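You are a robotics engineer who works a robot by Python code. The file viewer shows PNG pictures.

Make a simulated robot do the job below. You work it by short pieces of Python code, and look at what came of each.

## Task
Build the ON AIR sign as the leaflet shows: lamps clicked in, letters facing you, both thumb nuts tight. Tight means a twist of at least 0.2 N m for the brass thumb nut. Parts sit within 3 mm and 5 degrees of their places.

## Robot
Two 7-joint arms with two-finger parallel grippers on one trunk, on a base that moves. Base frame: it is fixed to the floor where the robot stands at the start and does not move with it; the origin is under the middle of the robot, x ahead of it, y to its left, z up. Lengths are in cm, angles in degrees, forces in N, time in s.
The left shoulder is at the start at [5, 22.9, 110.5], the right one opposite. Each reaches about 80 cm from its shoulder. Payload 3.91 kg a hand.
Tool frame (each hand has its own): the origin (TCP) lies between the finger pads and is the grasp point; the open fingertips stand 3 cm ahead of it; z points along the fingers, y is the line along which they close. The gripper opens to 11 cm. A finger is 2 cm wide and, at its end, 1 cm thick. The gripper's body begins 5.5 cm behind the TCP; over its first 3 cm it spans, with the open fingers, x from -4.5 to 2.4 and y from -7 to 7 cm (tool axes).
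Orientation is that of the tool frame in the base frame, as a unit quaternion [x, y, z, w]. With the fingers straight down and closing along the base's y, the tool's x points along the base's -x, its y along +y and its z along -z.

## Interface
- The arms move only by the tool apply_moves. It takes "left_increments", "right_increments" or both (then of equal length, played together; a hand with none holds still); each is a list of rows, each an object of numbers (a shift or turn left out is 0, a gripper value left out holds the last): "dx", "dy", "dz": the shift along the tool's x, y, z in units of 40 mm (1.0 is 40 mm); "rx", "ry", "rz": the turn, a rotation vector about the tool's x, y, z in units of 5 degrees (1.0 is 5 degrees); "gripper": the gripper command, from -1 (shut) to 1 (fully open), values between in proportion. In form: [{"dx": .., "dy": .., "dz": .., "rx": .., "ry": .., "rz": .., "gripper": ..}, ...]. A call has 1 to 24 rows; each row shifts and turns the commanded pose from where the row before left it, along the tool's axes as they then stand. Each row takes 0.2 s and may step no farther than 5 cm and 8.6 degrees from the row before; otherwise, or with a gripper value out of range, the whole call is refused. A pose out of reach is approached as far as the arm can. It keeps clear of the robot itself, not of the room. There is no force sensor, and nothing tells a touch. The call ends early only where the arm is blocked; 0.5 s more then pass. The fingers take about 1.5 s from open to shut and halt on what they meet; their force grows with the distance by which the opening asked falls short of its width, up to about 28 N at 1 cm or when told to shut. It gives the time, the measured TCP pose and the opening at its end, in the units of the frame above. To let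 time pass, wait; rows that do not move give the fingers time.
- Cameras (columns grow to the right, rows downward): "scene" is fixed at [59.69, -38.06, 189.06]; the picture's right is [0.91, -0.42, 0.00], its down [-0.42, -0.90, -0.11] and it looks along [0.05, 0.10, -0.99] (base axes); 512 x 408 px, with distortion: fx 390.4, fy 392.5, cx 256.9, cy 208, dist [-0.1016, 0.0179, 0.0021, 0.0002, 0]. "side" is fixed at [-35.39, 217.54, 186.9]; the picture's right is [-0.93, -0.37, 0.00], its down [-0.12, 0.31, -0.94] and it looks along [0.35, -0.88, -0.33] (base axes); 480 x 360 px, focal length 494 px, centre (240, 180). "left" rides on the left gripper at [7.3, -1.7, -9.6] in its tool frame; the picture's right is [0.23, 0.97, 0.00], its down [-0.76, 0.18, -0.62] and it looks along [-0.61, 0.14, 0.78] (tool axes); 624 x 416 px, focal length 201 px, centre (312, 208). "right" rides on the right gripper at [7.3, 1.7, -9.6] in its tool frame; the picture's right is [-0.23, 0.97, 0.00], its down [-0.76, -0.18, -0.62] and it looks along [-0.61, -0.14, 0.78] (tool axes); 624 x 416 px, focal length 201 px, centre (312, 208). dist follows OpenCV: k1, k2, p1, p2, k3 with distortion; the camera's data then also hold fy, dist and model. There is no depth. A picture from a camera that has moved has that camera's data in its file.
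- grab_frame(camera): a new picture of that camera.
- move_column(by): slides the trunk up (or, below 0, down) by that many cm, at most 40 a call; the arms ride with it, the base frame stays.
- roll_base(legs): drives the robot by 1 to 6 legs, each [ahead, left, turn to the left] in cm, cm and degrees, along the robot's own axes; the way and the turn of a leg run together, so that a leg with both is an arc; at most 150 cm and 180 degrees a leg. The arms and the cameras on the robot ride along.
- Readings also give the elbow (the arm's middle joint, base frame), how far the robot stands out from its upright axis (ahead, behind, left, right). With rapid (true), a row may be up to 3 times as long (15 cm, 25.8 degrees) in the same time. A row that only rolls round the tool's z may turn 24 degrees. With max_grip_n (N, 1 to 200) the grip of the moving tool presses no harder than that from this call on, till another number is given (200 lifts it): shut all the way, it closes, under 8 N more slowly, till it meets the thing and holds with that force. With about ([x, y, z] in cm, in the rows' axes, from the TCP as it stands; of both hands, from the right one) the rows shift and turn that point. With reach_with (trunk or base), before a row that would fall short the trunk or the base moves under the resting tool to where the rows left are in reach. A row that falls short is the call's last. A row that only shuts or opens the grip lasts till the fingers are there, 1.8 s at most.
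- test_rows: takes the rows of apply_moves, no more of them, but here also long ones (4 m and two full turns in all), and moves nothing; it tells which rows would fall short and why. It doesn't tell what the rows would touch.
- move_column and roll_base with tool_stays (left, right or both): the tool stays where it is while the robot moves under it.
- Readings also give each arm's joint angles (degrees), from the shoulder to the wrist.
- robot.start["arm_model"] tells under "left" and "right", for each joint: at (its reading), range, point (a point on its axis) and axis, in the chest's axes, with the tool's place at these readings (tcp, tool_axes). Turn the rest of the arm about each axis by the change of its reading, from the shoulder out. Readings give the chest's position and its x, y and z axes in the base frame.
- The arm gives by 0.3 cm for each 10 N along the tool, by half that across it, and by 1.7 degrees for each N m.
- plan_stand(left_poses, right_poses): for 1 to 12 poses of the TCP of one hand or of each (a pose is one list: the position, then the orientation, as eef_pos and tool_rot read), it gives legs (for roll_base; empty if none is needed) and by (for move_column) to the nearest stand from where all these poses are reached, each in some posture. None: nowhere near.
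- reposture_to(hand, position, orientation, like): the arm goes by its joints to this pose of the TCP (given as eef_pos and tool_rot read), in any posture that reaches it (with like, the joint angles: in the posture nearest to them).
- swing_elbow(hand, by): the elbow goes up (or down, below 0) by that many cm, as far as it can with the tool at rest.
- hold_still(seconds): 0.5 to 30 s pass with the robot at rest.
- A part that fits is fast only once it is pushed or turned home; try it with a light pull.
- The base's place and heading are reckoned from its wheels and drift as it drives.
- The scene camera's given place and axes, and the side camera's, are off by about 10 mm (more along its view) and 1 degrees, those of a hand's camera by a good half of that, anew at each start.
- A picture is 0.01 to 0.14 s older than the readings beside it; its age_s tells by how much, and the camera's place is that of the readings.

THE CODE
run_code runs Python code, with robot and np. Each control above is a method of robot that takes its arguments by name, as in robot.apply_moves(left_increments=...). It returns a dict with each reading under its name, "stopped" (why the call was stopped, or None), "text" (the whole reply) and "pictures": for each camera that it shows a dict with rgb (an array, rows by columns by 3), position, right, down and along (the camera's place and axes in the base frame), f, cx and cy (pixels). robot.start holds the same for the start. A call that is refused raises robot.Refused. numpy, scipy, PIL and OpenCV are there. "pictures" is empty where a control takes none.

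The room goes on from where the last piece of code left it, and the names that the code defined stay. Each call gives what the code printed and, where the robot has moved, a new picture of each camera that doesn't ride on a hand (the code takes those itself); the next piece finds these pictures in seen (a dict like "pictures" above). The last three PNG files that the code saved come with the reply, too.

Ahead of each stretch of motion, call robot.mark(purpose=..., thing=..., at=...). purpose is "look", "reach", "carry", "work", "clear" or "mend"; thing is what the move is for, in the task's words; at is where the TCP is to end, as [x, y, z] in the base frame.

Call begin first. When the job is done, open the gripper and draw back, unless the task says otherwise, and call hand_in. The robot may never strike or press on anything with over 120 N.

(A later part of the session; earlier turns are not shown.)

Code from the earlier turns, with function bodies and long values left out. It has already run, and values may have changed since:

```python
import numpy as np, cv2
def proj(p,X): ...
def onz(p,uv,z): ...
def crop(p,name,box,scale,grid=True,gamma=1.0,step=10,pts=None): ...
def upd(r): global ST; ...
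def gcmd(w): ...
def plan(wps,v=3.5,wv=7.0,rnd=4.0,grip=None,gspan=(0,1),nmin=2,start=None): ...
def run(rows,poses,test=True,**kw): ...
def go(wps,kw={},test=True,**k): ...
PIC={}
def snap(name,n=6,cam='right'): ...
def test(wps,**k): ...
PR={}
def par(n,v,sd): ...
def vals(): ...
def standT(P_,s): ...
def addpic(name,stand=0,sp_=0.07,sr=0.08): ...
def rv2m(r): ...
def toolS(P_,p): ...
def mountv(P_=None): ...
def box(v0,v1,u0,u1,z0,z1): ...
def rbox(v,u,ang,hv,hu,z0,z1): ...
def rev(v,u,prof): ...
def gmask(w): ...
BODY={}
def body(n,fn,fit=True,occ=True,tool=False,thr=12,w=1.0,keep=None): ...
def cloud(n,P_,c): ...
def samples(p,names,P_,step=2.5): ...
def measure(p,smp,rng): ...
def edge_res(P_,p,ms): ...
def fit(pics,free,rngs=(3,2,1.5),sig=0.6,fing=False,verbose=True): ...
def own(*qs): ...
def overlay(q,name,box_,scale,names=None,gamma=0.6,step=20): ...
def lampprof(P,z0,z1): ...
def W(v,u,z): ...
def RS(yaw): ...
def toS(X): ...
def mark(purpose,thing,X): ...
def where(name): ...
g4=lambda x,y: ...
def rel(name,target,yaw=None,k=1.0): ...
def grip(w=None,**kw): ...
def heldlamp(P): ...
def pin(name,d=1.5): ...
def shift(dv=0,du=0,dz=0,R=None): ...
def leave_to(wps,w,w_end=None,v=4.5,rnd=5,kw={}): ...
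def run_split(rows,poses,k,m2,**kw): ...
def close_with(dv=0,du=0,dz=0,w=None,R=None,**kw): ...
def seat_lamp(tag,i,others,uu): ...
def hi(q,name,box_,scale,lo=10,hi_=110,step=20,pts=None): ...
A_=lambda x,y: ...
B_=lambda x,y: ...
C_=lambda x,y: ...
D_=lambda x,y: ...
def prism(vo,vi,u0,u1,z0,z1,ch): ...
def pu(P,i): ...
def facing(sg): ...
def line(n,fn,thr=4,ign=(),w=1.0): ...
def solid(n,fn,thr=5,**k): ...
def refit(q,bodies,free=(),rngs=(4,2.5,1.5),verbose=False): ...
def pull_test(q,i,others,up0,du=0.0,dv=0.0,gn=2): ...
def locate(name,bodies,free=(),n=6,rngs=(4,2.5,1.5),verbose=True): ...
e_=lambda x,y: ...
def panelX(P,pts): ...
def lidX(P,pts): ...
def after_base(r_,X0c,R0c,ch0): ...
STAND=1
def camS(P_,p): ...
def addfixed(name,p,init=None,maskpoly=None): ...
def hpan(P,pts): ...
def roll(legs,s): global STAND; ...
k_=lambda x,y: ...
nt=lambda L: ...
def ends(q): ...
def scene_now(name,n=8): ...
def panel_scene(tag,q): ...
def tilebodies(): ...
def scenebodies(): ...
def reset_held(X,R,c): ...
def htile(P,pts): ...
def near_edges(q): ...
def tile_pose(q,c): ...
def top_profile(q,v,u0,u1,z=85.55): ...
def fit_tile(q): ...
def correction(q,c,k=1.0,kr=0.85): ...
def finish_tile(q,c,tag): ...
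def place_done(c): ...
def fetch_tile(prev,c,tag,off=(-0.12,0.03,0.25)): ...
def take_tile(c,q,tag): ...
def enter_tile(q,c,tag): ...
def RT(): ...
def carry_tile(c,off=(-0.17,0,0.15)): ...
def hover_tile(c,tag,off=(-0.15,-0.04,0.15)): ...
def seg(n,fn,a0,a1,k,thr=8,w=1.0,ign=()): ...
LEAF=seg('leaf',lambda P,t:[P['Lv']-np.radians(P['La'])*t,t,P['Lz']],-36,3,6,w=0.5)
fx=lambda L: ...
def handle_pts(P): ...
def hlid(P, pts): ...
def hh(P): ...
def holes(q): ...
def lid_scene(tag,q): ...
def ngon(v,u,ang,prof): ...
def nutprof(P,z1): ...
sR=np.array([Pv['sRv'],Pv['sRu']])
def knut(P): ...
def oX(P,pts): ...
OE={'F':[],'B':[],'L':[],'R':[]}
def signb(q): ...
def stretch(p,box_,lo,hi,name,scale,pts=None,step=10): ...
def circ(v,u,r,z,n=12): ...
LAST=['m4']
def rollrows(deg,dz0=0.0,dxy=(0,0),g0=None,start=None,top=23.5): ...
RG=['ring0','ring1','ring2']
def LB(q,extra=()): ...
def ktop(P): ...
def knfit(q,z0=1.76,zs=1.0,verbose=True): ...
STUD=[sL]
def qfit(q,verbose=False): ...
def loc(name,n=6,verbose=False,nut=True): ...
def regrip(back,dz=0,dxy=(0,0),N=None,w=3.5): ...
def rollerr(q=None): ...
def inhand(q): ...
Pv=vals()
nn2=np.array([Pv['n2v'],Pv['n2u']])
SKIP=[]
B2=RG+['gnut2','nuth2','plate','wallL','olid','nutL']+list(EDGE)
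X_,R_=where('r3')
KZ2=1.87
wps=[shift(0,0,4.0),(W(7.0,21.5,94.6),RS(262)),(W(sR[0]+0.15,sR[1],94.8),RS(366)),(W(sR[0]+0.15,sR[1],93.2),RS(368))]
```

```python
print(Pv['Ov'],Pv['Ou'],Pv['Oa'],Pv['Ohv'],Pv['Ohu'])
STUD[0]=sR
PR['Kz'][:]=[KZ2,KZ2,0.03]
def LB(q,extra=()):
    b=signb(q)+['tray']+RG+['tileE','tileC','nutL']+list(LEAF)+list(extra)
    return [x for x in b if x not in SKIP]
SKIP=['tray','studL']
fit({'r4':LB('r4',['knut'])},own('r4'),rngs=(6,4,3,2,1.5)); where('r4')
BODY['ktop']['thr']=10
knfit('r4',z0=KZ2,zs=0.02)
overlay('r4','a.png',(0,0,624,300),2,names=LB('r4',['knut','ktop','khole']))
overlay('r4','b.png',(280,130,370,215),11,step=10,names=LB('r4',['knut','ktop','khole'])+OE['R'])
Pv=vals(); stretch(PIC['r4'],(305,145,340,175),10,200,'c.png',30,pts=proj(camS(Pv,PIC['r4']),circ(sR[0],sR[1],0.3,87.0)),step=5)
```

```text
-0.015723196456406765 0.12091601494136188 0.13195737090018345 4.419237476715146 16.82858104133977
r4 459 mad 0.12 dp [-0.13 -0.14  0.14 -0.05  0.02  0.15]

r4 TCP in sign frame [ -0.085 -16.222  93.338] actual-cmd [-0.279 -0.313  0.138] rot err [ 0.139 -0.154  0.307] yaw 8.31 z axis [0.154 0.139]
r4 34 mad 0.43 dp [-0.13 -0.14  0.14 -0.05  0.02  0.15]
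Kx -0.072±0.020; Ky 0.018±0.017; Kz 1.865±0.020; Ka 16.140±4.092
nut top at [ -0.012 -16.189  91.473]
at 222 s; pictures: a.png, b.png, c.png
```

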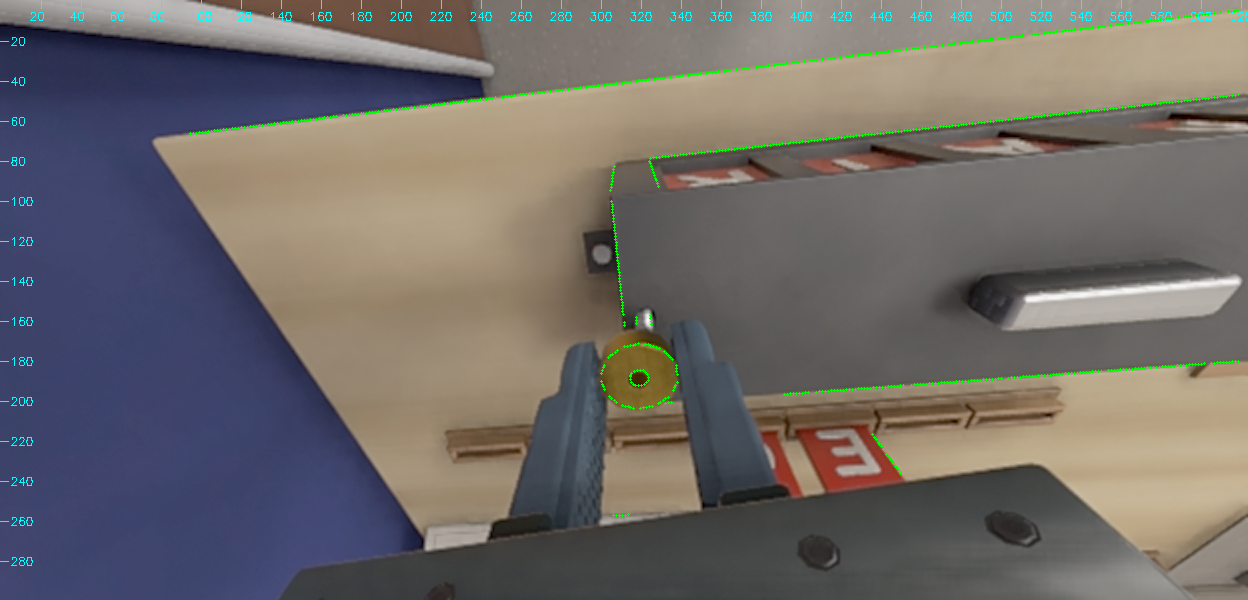

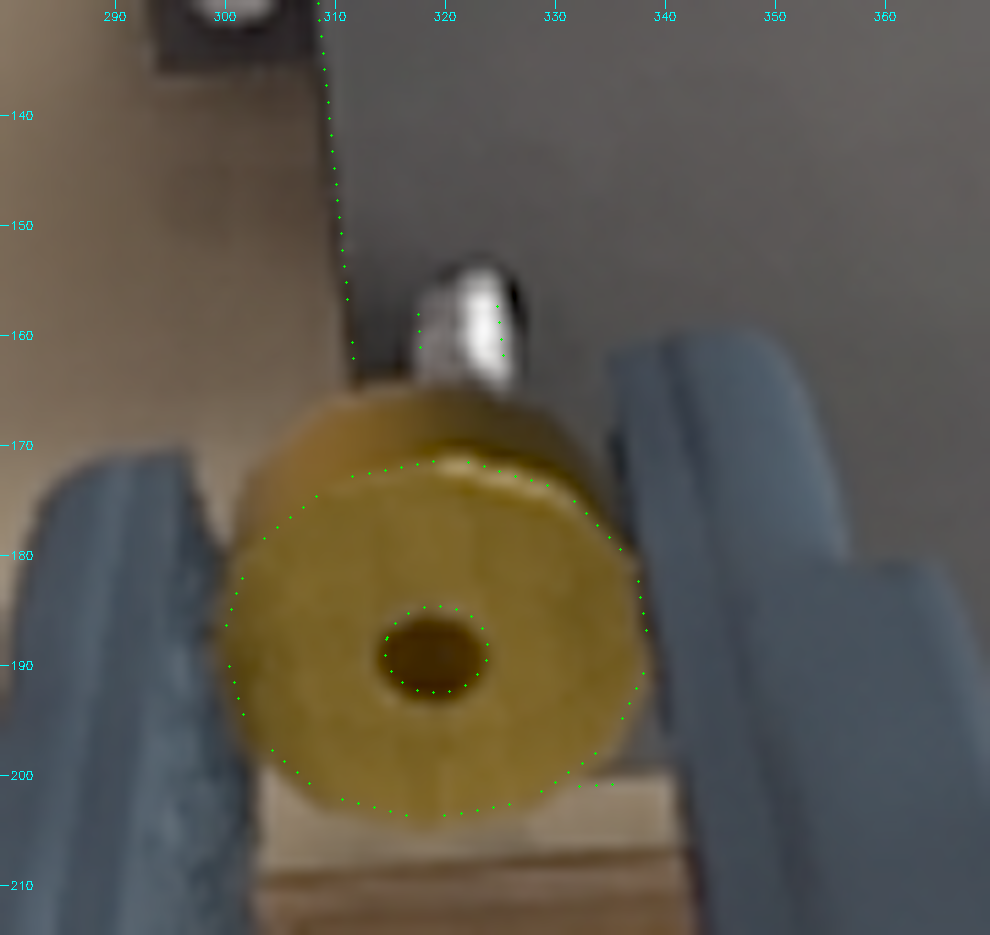

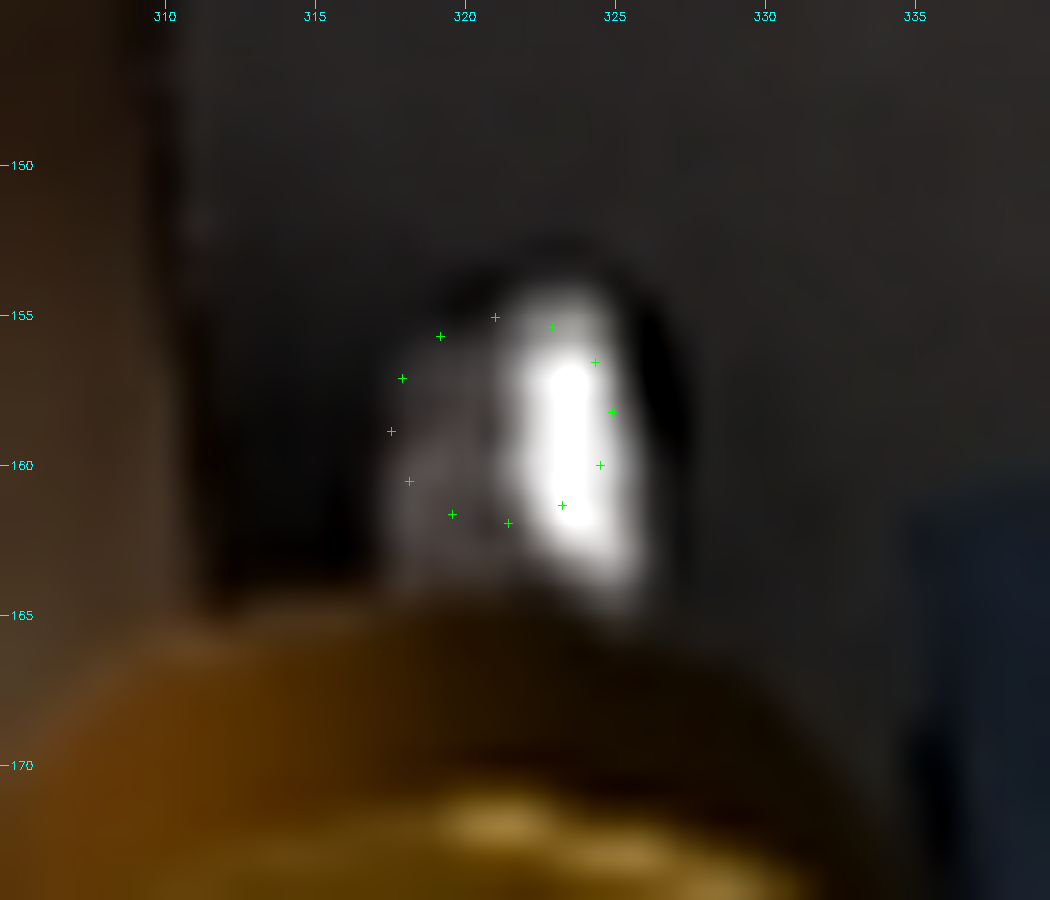

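```python
PR['Ov'][2]=0.15; PR['Oa'][2]=0.4
SK0=SKIP; SKIP=['tray']; bm4=LB('m4',['knut']); bm5=LB('m5',['knut']); SKIP=SK0
bm4=[b for b in bm4 if b!='nutL']; bm5=[b for b in bm5 if b!='nutL']
fit({'m4':bm4,'m5':bm5,'r4':LB('r4',['knut'])},own('m4')+own('m5')+own('r4')+['Ov','Oa','Ou','Ohu'],rngs=(3,2,1.5)); where('m4'); where('m5'); where('r4')
Pv=vals(); c_=camS(Pv,PIC['r4'])
# hole centre by darkness centroid
def holec(q,c0=(318.7,189),r=8):
    g=PIC[q]['rgb'].astype(float)[...,:2].mean(2); yy,xx=np.mgrid[int(c0[1])-r:int(c0[1])+r+1,int(c0[0])-r:int(c0[0])+r+1]
    s=g[yy,xx]; rr=np.hypot((xx-c0[0]),(yy-c0[1])*1.2); ring=np.median(s[(rr>6.5)&(rr<8)]); core=np.median(s[rr<2.5])
    w=np.clip((ring-s)/(ring-core),0,1)*(rr<6.8); w=np.clip((w-0.25)/0.5,0,1)
    return np.array([(w*xx).sum(),(w*yy).sum()])/w.sum()
for q in ['m3','m4','m8','r3','r4']:
    h=holec(q); p=PIC[q]; X_,R_=toolS(Pv,p); c=camS(Pv,p); out=[]
    for kz in (1.76,1.87):
        out.append(np.round(R_.T@(onz(c,h,X_[2]-kz-0.03)-X_),3))
    print(q,np.round(h,2),out)
stretch(PIC['r4'],(305,145,340,175),10,200,'c.png',30,pts=proj(c_,circ(sR[0],sR[1],0.3,87.0)),step=5)
overlay('r4','a.png',(280,50,480,220),6,names=LB('r4',['knut']))
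```

```text
m4 333 mad 0.12 dp [-0.17 -0.28  0.13  0.17  0.19 -0.1 ]
m5 321 mad 0.07 dp [-0.17 -0.26  0.09  0.18  0.17 -0.03]
r4 455 mad 0.12 dp [-0.13 -0.12  0.02  0.02 -0.02  0.13]
Ov -0.083±0.015; Oa -0.099±0.045; Ou 0.146±0.017; Ohu 16.818±0.016
m4 TCP in sign frame [ 0.14  15.516 93.229] actual-cmd [-0.176 -0.402  0.229] rot err [0.133 0.258 0.227] yaw 74.23 z axis [-0.259  0.132]
m5 TCP in sign frame [ 0.032 16.052 91.87 ] actual-cmd [-0.14  -0.283  0.206] rot err [0.121 0.303 0.194] yaw 74.12 z axis [-0.164  0.155]
r4 TCP in sign frame [ -0.087 -16.196  93.222] actual-cmd [-0.281 -0.288  0.022] rot err [ 0.216 -0.165  0.288] yaw 8.29 z axis [0.165 0.216]
m3 [318.51 188.23] [array([ 0.035, -0.005,  1.79 ]), array([-0.036, -0.018,  1.9  ])]
m4 [318.74 188.26] [array([0.029, 0.008, 1.79 ]), array([-0.042, -0.005,  1.9  ])]
m8 [318.49 188.11] [array([ 0.043, -0.004,  1.79 ]), array([-0.028, -0.017,  1.9  ])]
r3 [318.53 190.27] [array([-0.116, -0.036,  1.789]), array([-0.188, -0.05 ,  1.899])]
r4 [318.68 189.46] [array([-0.058, -0.014,  1.79 ]), array([-0.13 , -0.028,  1.9  ])]
at 222 s; pictures: c.png, a.png
```

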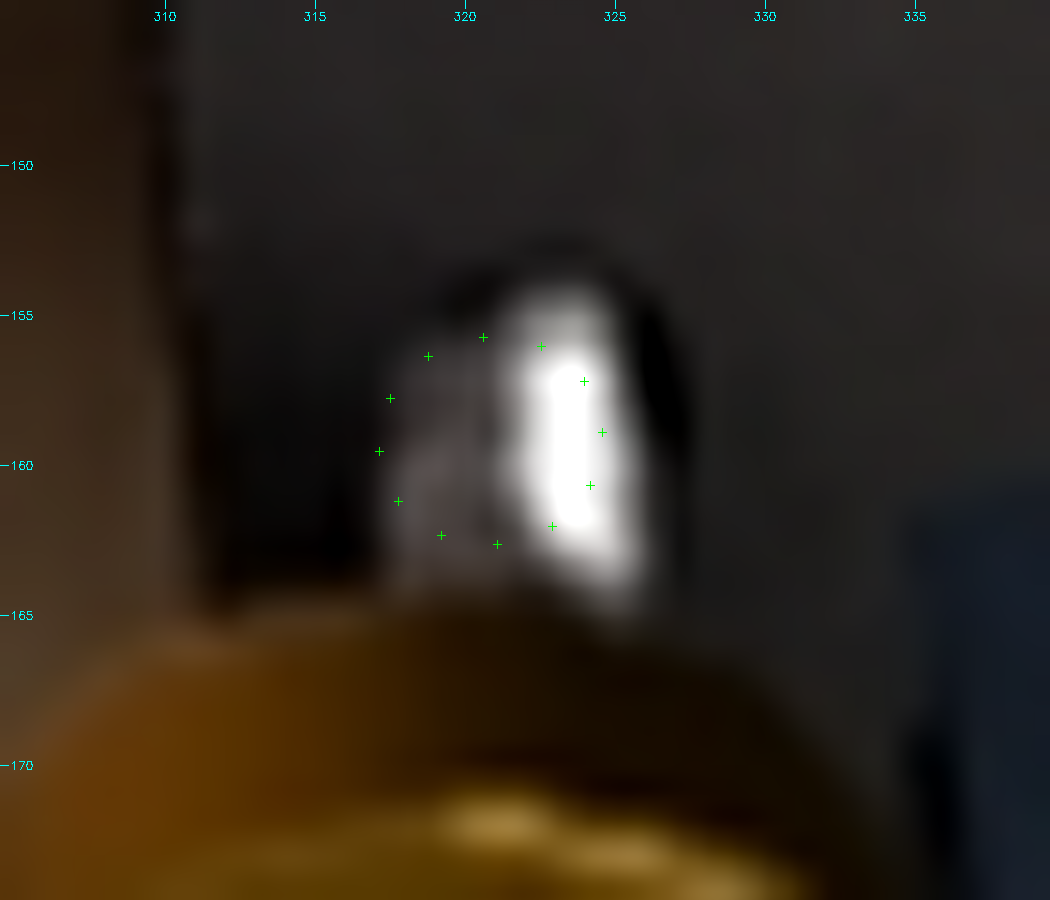

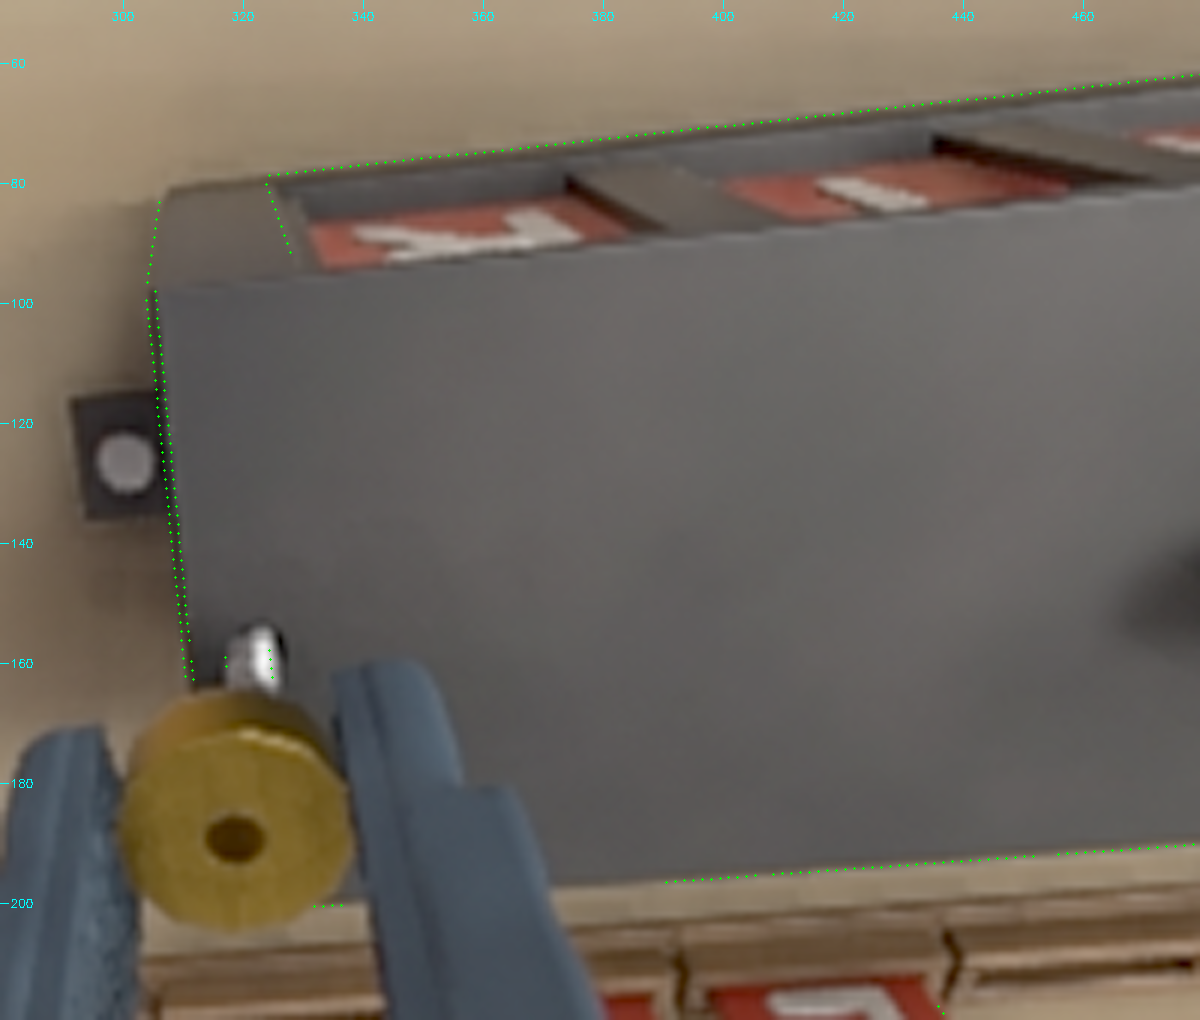

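```python
go([shift(0.03,0.32,-1.25)],v=0.5)
LAST[0]='r4'
loc('r5',nut=False,n=8)
Pv=vals(); stretch(PIC['r5'],(300,145,340,175),10,200,'c.png',26,pts=proj(camS(Pv,PIC['r5']),circ(sR[0],sR[1]+0.05,0.3,87.0)),step=5)
overlay('r5','a.png',(280,50,480,220),6,names=LB('r5',['knut']))
```

```text
t 223.4 stop None | at [  0.1  -15.38  92.1 ] meas-cmd [-0.2   0.05  0.11] rot [ 0.17 -0.19  0.1 ] w 2.43 | q [84.6, 112.1, -107.8, 116.4, -98.6, 68.5, -163.0] elbow [-26. -26. 122.] chest z 121.97
r5 TCP in sign frame [ -0.047 -15.704  92.011] actual-cmd [-0.27  -0.115  0.061] rot err [ 0.193 -0.206  0.213] yaw 8.21 z axis [0.206 0.194]
at 223 s; pictures: scene, side, c.png, a.png
```

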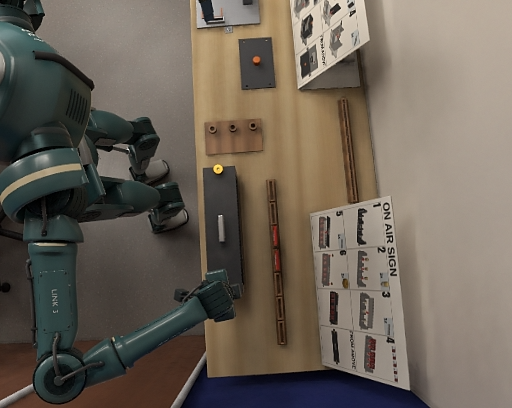

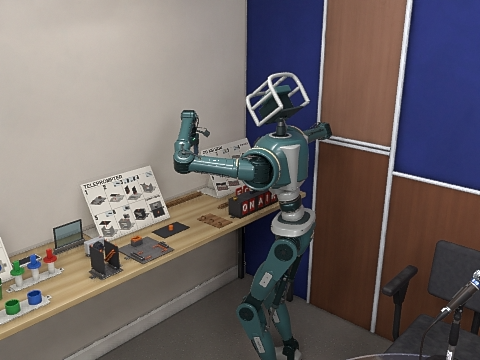

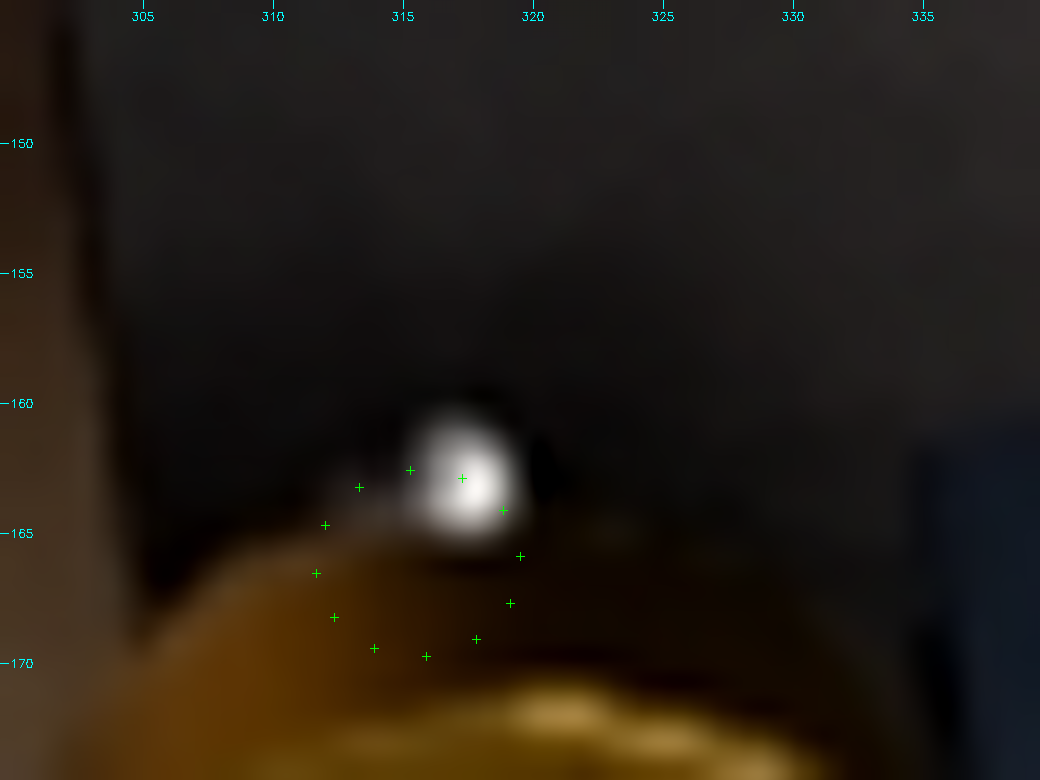

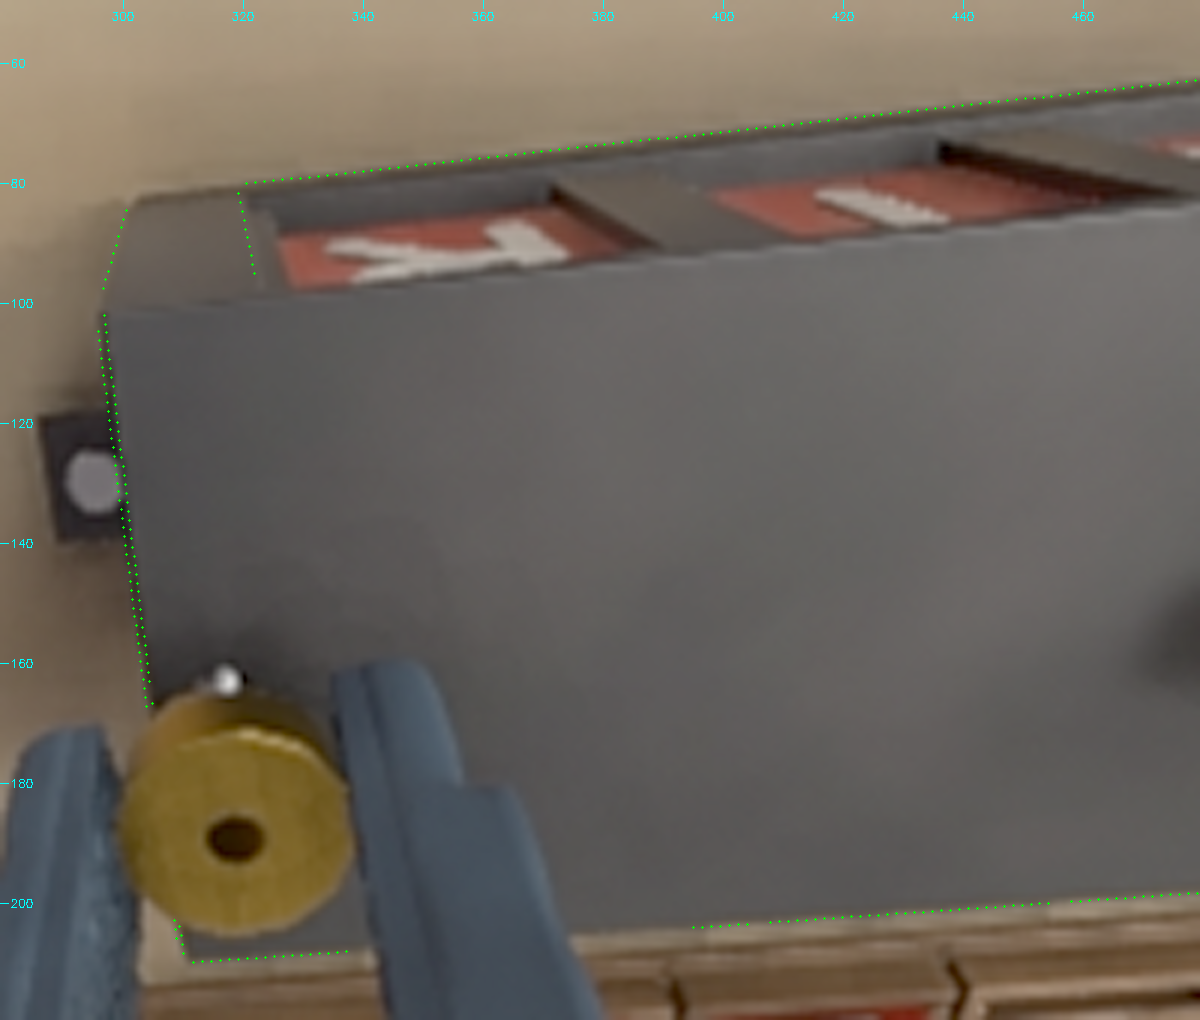

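```python
go([shift(0.0,-0.15,-0.12),shift(0,-0.15,-0.5)],v=0.2,rnd=0.02,nmin=3)
loc('r6',nut=False,n=8)
Pv=vals(); stretch(PIC['r6'],(290,145,350,210),10,170,'c.png',15,pts=proj(camS(Pv,PIC['r6']),circ(sR[0],sR[1]+0.05,0.3,87.0)),step=5)
print(holec('r6'))
```

```text
t 224.5 stop None | at [  0.21 -15.6   91.66] meas-cmd [-0.09 -0.02  0.17] rot [ 0.17 -0.19  0.1 ] w 2.43 | q [84.2, 111.9, -108.4, 115.7, -98.7, 67.5, -163.4] elbow [-26. -25. 122.] chest z 121.97
r6 TCP in sign frame [ -0.059 -15.959  91.56 ] actual-cmd [-0.282 -0.221  0.11 ] rot err [ 0.143 -0.127  0.2  ] yaw 8.20 z axis [0.127 0.144]
[318.664 189.46 ]
at 225 s; pictures: scene, side, c.png
```

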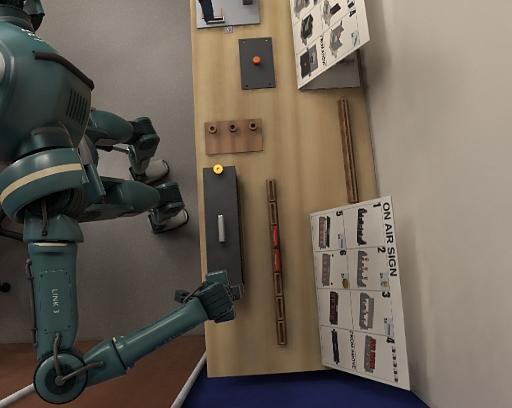

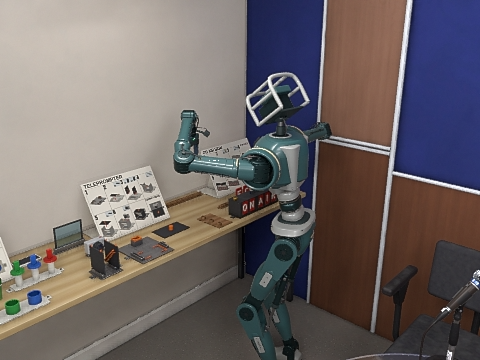

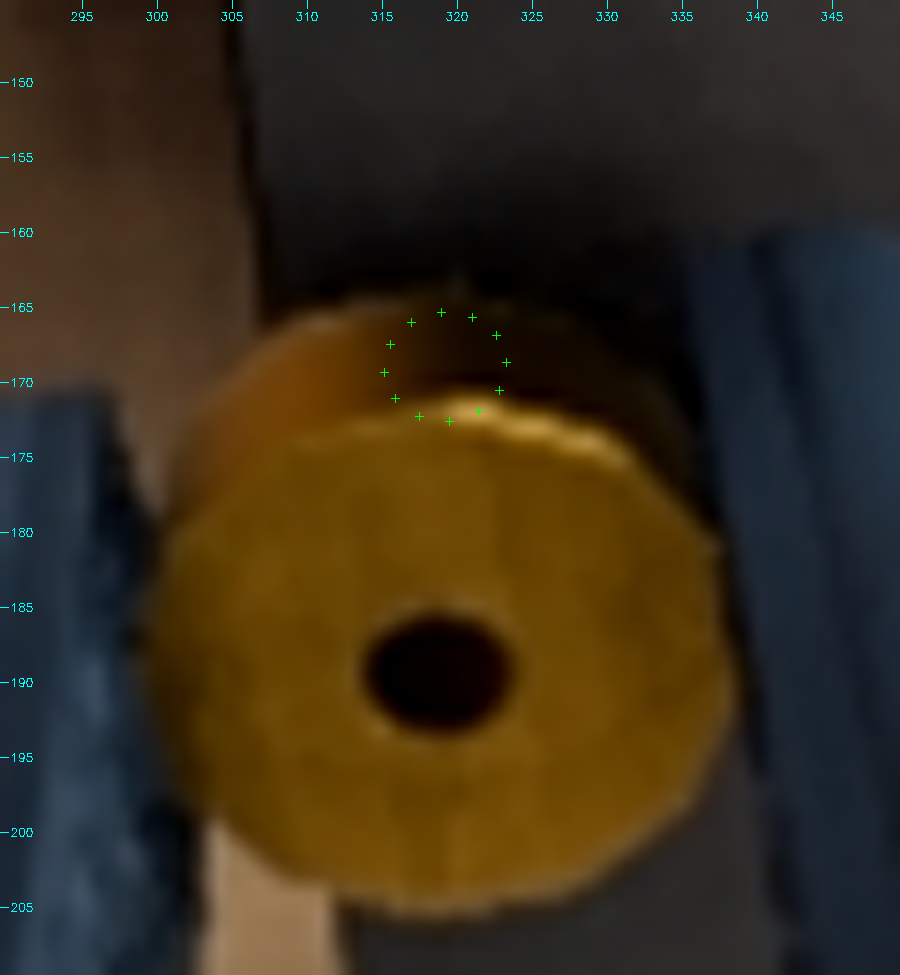

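```python
go([shift(0.0,0.05,-0.35)],v=0.2,nmin=2)
loc('r7',nut=False,n=8); print(holec('r7'))
```

```text
t 225.6 stop None | at [  0.11 -15.52  91.21] meas-cmd [-0.19  0.01  0.07] rot [ 0.28 -0.17  0.1 ] w 2.43 | q [83.9, 111.5, -109.0, 115.6, -98.9, 66.6, -163.0] elbow [-26. -25. 123.] chest z 121.97
r7 TCP in sign frame [ -0.066 -15.848  91.144] actual-cmd [-0.29  -0.16   0.044] rot err [ 0.214 -0.237  0.197] yaw 8.20 z axis [0.237 0.215]
[318.692 189.456]
at 226 s; pictures: scene, side
```

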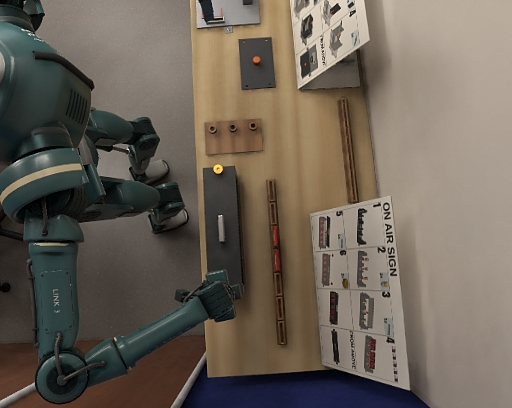

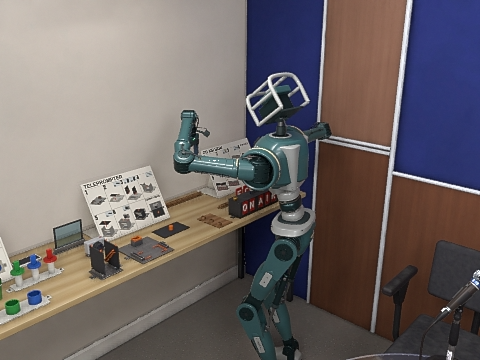

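```python
mark('work','brass thumb nut',W(sR[0],sR[1],90.5))
r1_,p1_=plan([shift(0.03,0,-0.4)],v=0.2,nmin=2)
r2_,p2_=rollrows(325,dz0=-0.17,dxy=(0.05,0),start=p1_[-1])
run(r1_+r2_,p1_+p2_)
print(ST['right_elbow'],ST['stands out'])
STUD[0]=np.array([sR[0],sR[1]+0.04]); PR['Qz'][0]=88.9
loc('r8')
overlay('r8','a.png',(0,0,624,300),2,names=LB('r8',['qnut','qtop','qhole']))
crop(PIC['r8'],'b.png',(270,140,370,230),10,gamma=0.6)
```

```text
t 230.3 stop None | at [  0.06 -15.47  90.65] meas-cmd [-0.33  0.06  0.08] rot [-0.06  0.1   0.23] w 2.43 | q [101.3, 114.2, -120.9, 115.3, -103.4, 73.8, 160.5] elbow [-27. -26. 119.] chest z 121.79
[19.37, -41.89, 118.61] [49.1, 29.5, 39.7, 58.0]
r8 TCP in sign frame [ -0.06  -15.84   90.591] actual-cmd [-0.363 -0.152  0.061] rot err [0.043 0.267 0.394] yaw 43.39 z axis [-0.268  0.042]
  nut top [  0.022 -15.839  88.796] in tool [-0.065 -0.063  1.795] angle 26.7, in hand 13.3
at 230 s; pictures: scene, side, a.png, b.png
```

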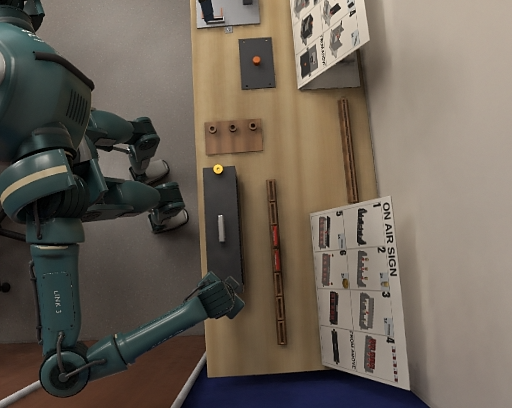

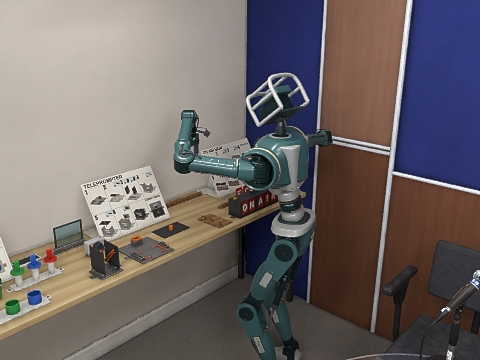

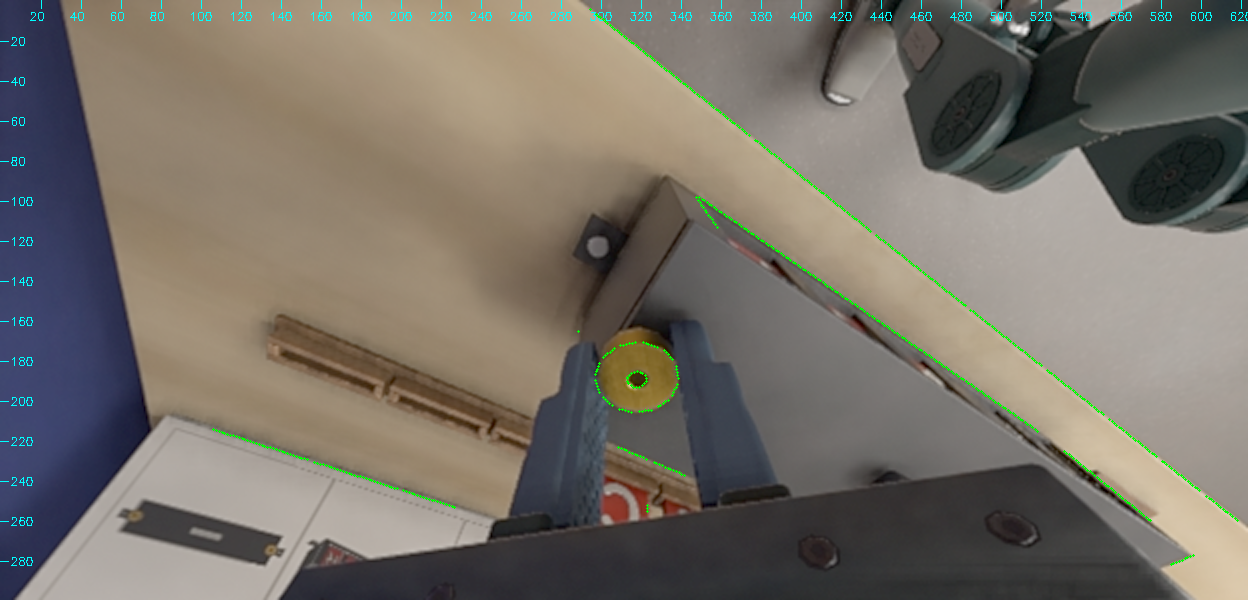

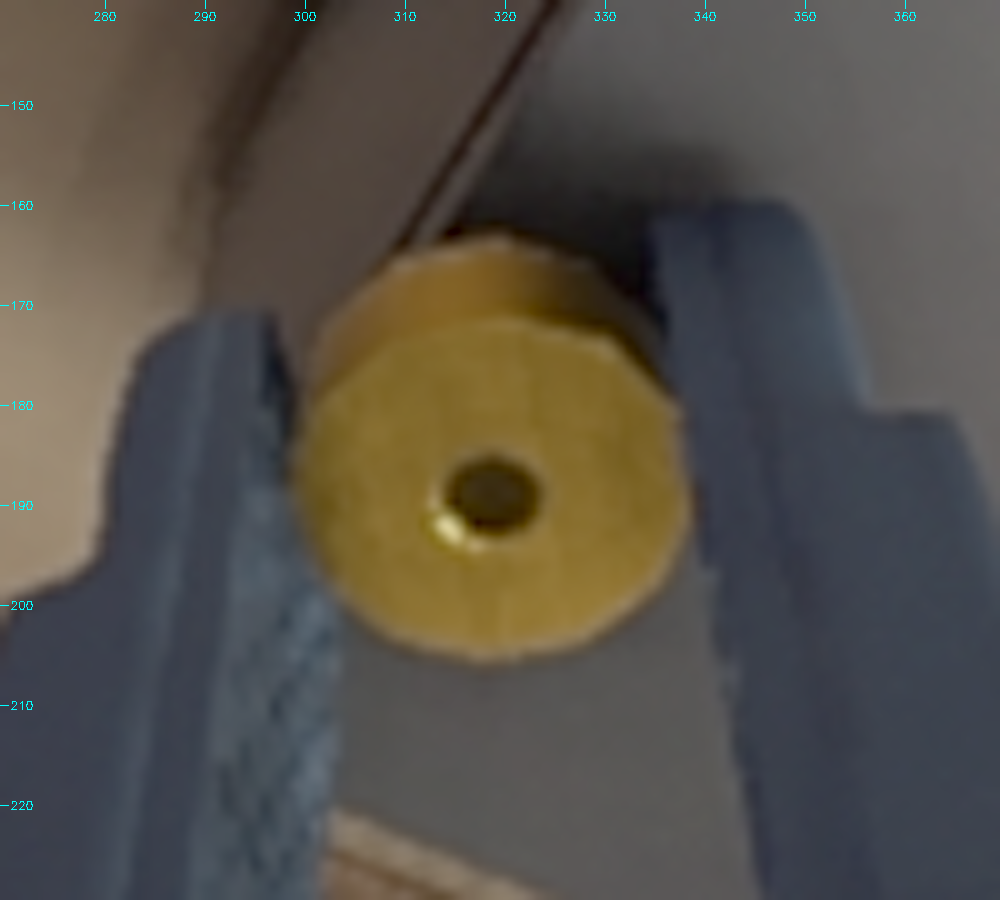

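```python
regrip(300,dz=-0.03,dxy=(0.05,0))
loc('r9')
rows,poses=rollrows(300,dz0=-0.18)
run(rows,poses)
loc('r10')
crop(PIC['r10'],'b.png',(270,140,370,230),10,gamma=0.6)
```

```text
t 234.6 stop None | at [  0.32 -15.63  90.68] meas-cmd [-0.12 -0.1   0.14] rot [-0.   -0.    0.11] w 2.44 | q [83.2, 110.6, -109.3, 114.8, -98.9, 65.8, -138.0] elbow [-25. -25. 122.] chest z 121.95
r9 TCP in sign frame [  0.131 -15.896  90.604] actual-cmd [-0.222 -0.207  0.104] rot err [ 0.065 -0.002  0.27 ] yaw -16.73 z axis [0.002 0.065]
  nut top [  0.036 -15.877  88.706] in tool [ 0.095 -0.011  1.897] angle 29.1, in hand 15.8
 t 238.0 stop None | at [  0.18 -15.42  90.62] meas-cmd [-0.25  0.11  0.26] rot [ 0.16 -0.04  0.12] w 2.43 | q [101.5, 113.8, -121.3, 114.9, -103.2, 73.3, 160.8] elbow [-26. -25. 118.] chest z 121.93
r10 TCP in sign frame [  0.081 -15.778  90.481] actual-cmd [-0.272 -0.09   0.161] rot err [0.262 0.152 0.349] yaw 43.35 z axis [-0.153  0.261]
  nut top [  0.032 -15.854  88.614] in tool [ 0.09  -0.031  1.866] angle 25.9, in hand 12.5
at 238 s; pictures: scene, side, b.png
```

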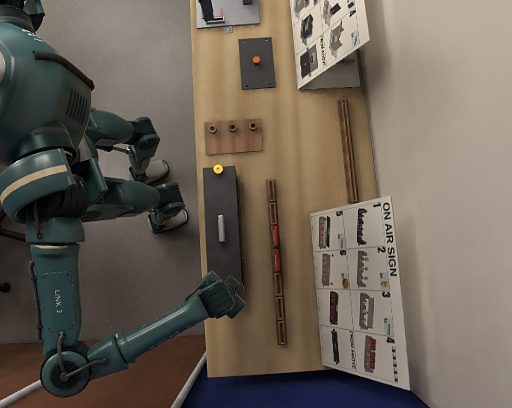

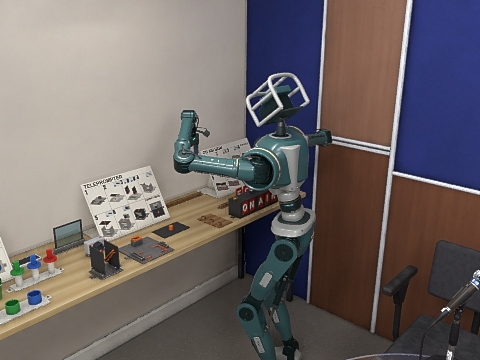

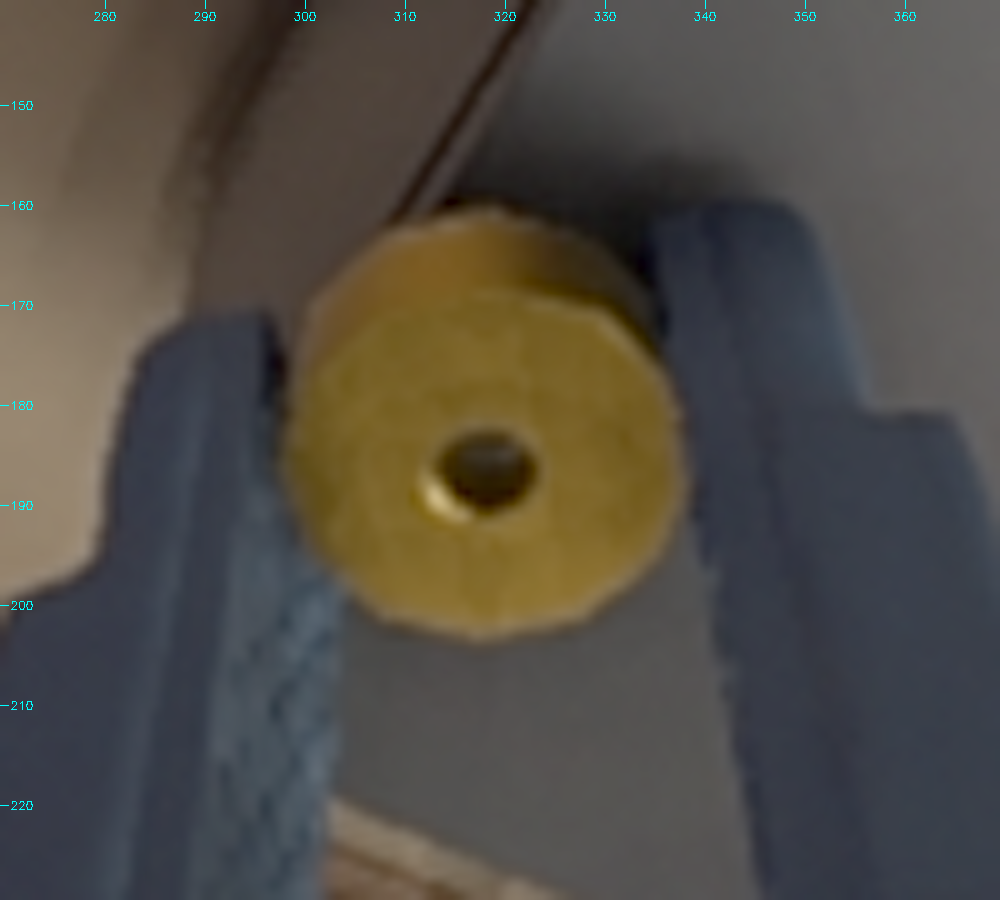

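```python
regrip(300,dz=-0.03,dxy=(-0.08,0))
loc('r11')
rows,poses=rollrows(300,dz0=-0.12)
run(rows,poses)
loc('r12')
crop(PIC['r12'],'b.png',(270,140,370,230),10,gamma=0.6)
```

```text
t 242.3 stop None | at [  0.25 -15.55  90.49] meas-cmd [-0.11 -0.02  0.16] rot [ 0.12 -0.11  0.08] w 2.46 | q [83.6, 110.6, -109.8, 114.7, -99.1, 65.5, -137.8] elbow [-25. -25. 122.] chest z 121.94
r11 TCP in sign frame [  0.119 -15.894  90.435] actual-cmd [-0.155 -0.206  0.145] rot err [ 0.089 -0.041  0.096] yaw -16.90 z axis [0.041 0.089]
  nut top [  0.036 -15.878  88.62 ] in tool [ 0.084 -0.012  1.815] angle 29.0, in hand 15.9
 t 245.8 stop None | at [  0.23 -15.41  90.48] meas-cmd [-0.13  0.12  0.27] rot [ 0.06 -0.1   0.01] w 2.42 | q [102.9, 113.9, -123.4, 114.6, -104.2, 72.6, 160.9] elbow [-27. -25. 119.] chest z 122.21
r12 TCP in sign frame [  0.058 -15.76   90.368] actual-cmd [-0.216 -0.072  0.198] rot err [0.106 0.047 0.174] yaw 43.17 z axis [-0.047  0.106]
  nut top [  0.024 -15.842  88.593] in tool [ 0.081 -0.04   1.775] angle 28.6, in hand 15.5
at 246 s; pictures: scene, side, b.png
```

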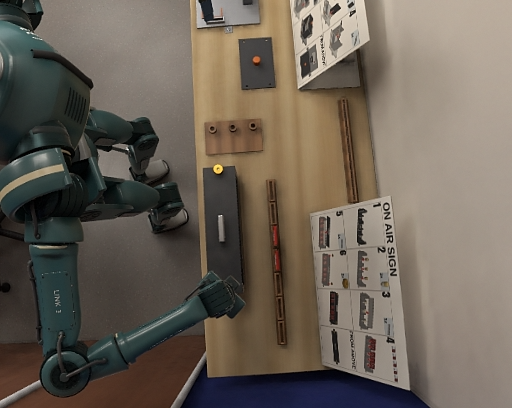

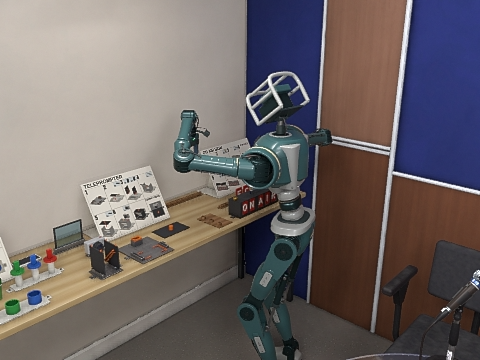

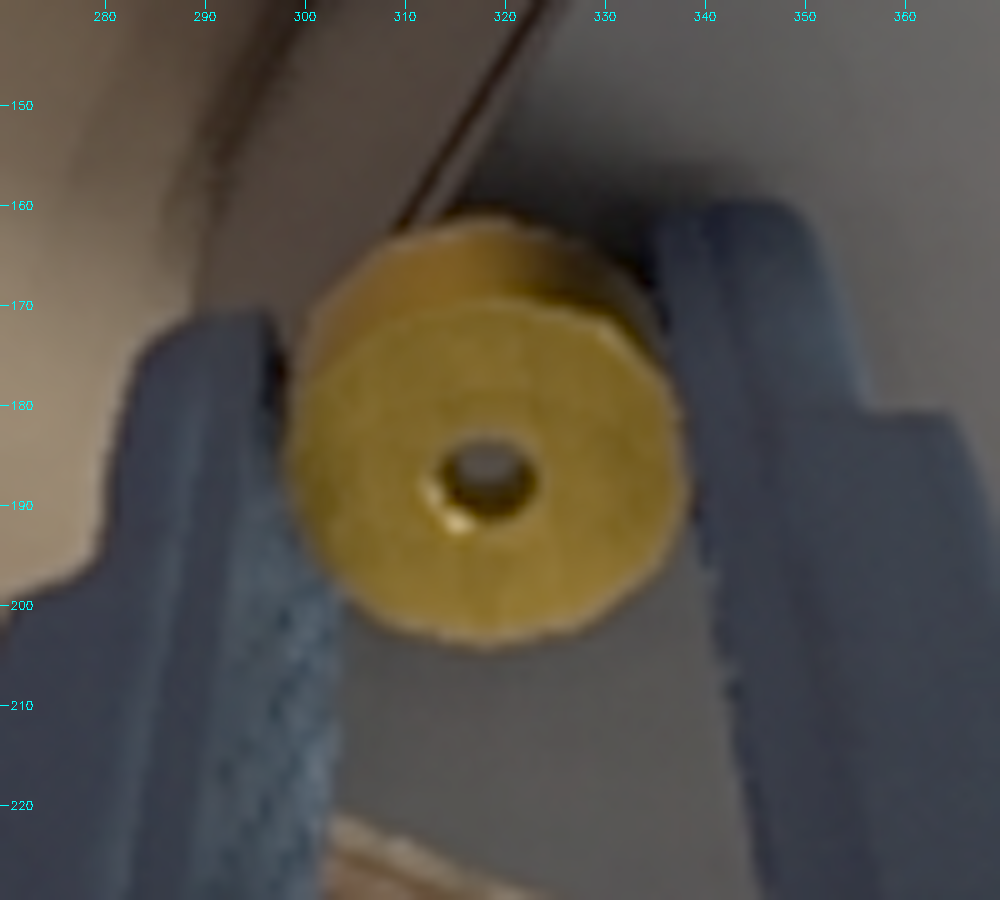

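```python
regrip(300,dz=0.0,dxy=(-0.06,0))
loc('r13')
rows,poses=rollrows(303,dz0=-0.08)
run(rows,poses)
loc('r14')
crop(PIC['r14'],'b.png',(270,140,370,230),10,gamma=0.6)
```

```text
t 250.1 stop None | at [  0.12 -15.54  90.51] meas-cmd [-0.18 -0.01  0.3 ] rot [ 0.13 -0.34  0.58] w 2.43 | q [84.3, 110.9, -110.7, 115.0, -99.7, 65.3, -138.1] elbow [-25. -26. 122.] chest z 121.87
r13 TCP in sign frame [ -0.049 -15.905  90.19 ] actual-cmd [-0.263 -0.217  0.02 ] rot err [ 0.15  -0.488  0.609] yaw -16.39 z axis [0.488 0.152]
  nut top [  0.028 -15.894  88.362] in tool [-0.058  0.024  1.829] angle 22.3, in hand 8.6
 t 253.5 stop None | at [  0.01 -15.48  90.43] meas-cmd [-0.29  0.05  0.3 ] rot [-0.   -0.    0.78] w 2.5 | q [101.9, 113.9, -122.4, 114.6, -103.8, 72.8, 163.1] elbow [-27. -26. 119.] chest z 122.04
r14 TCP in sign frame [ -0.071 -15.581  90.243] actual-cmd [-0.285  0.107  0.153] rot err [0.105 0.012 0.867] yaw 40.87 z axis [-0.013  0.105]
  nut top [  0.034 -15.857  88.479] in tool [ 0.103 -0.28   1.764] angle 2.4, in hand 21.5
at 254 s; pictures: scene, side, b.png
```

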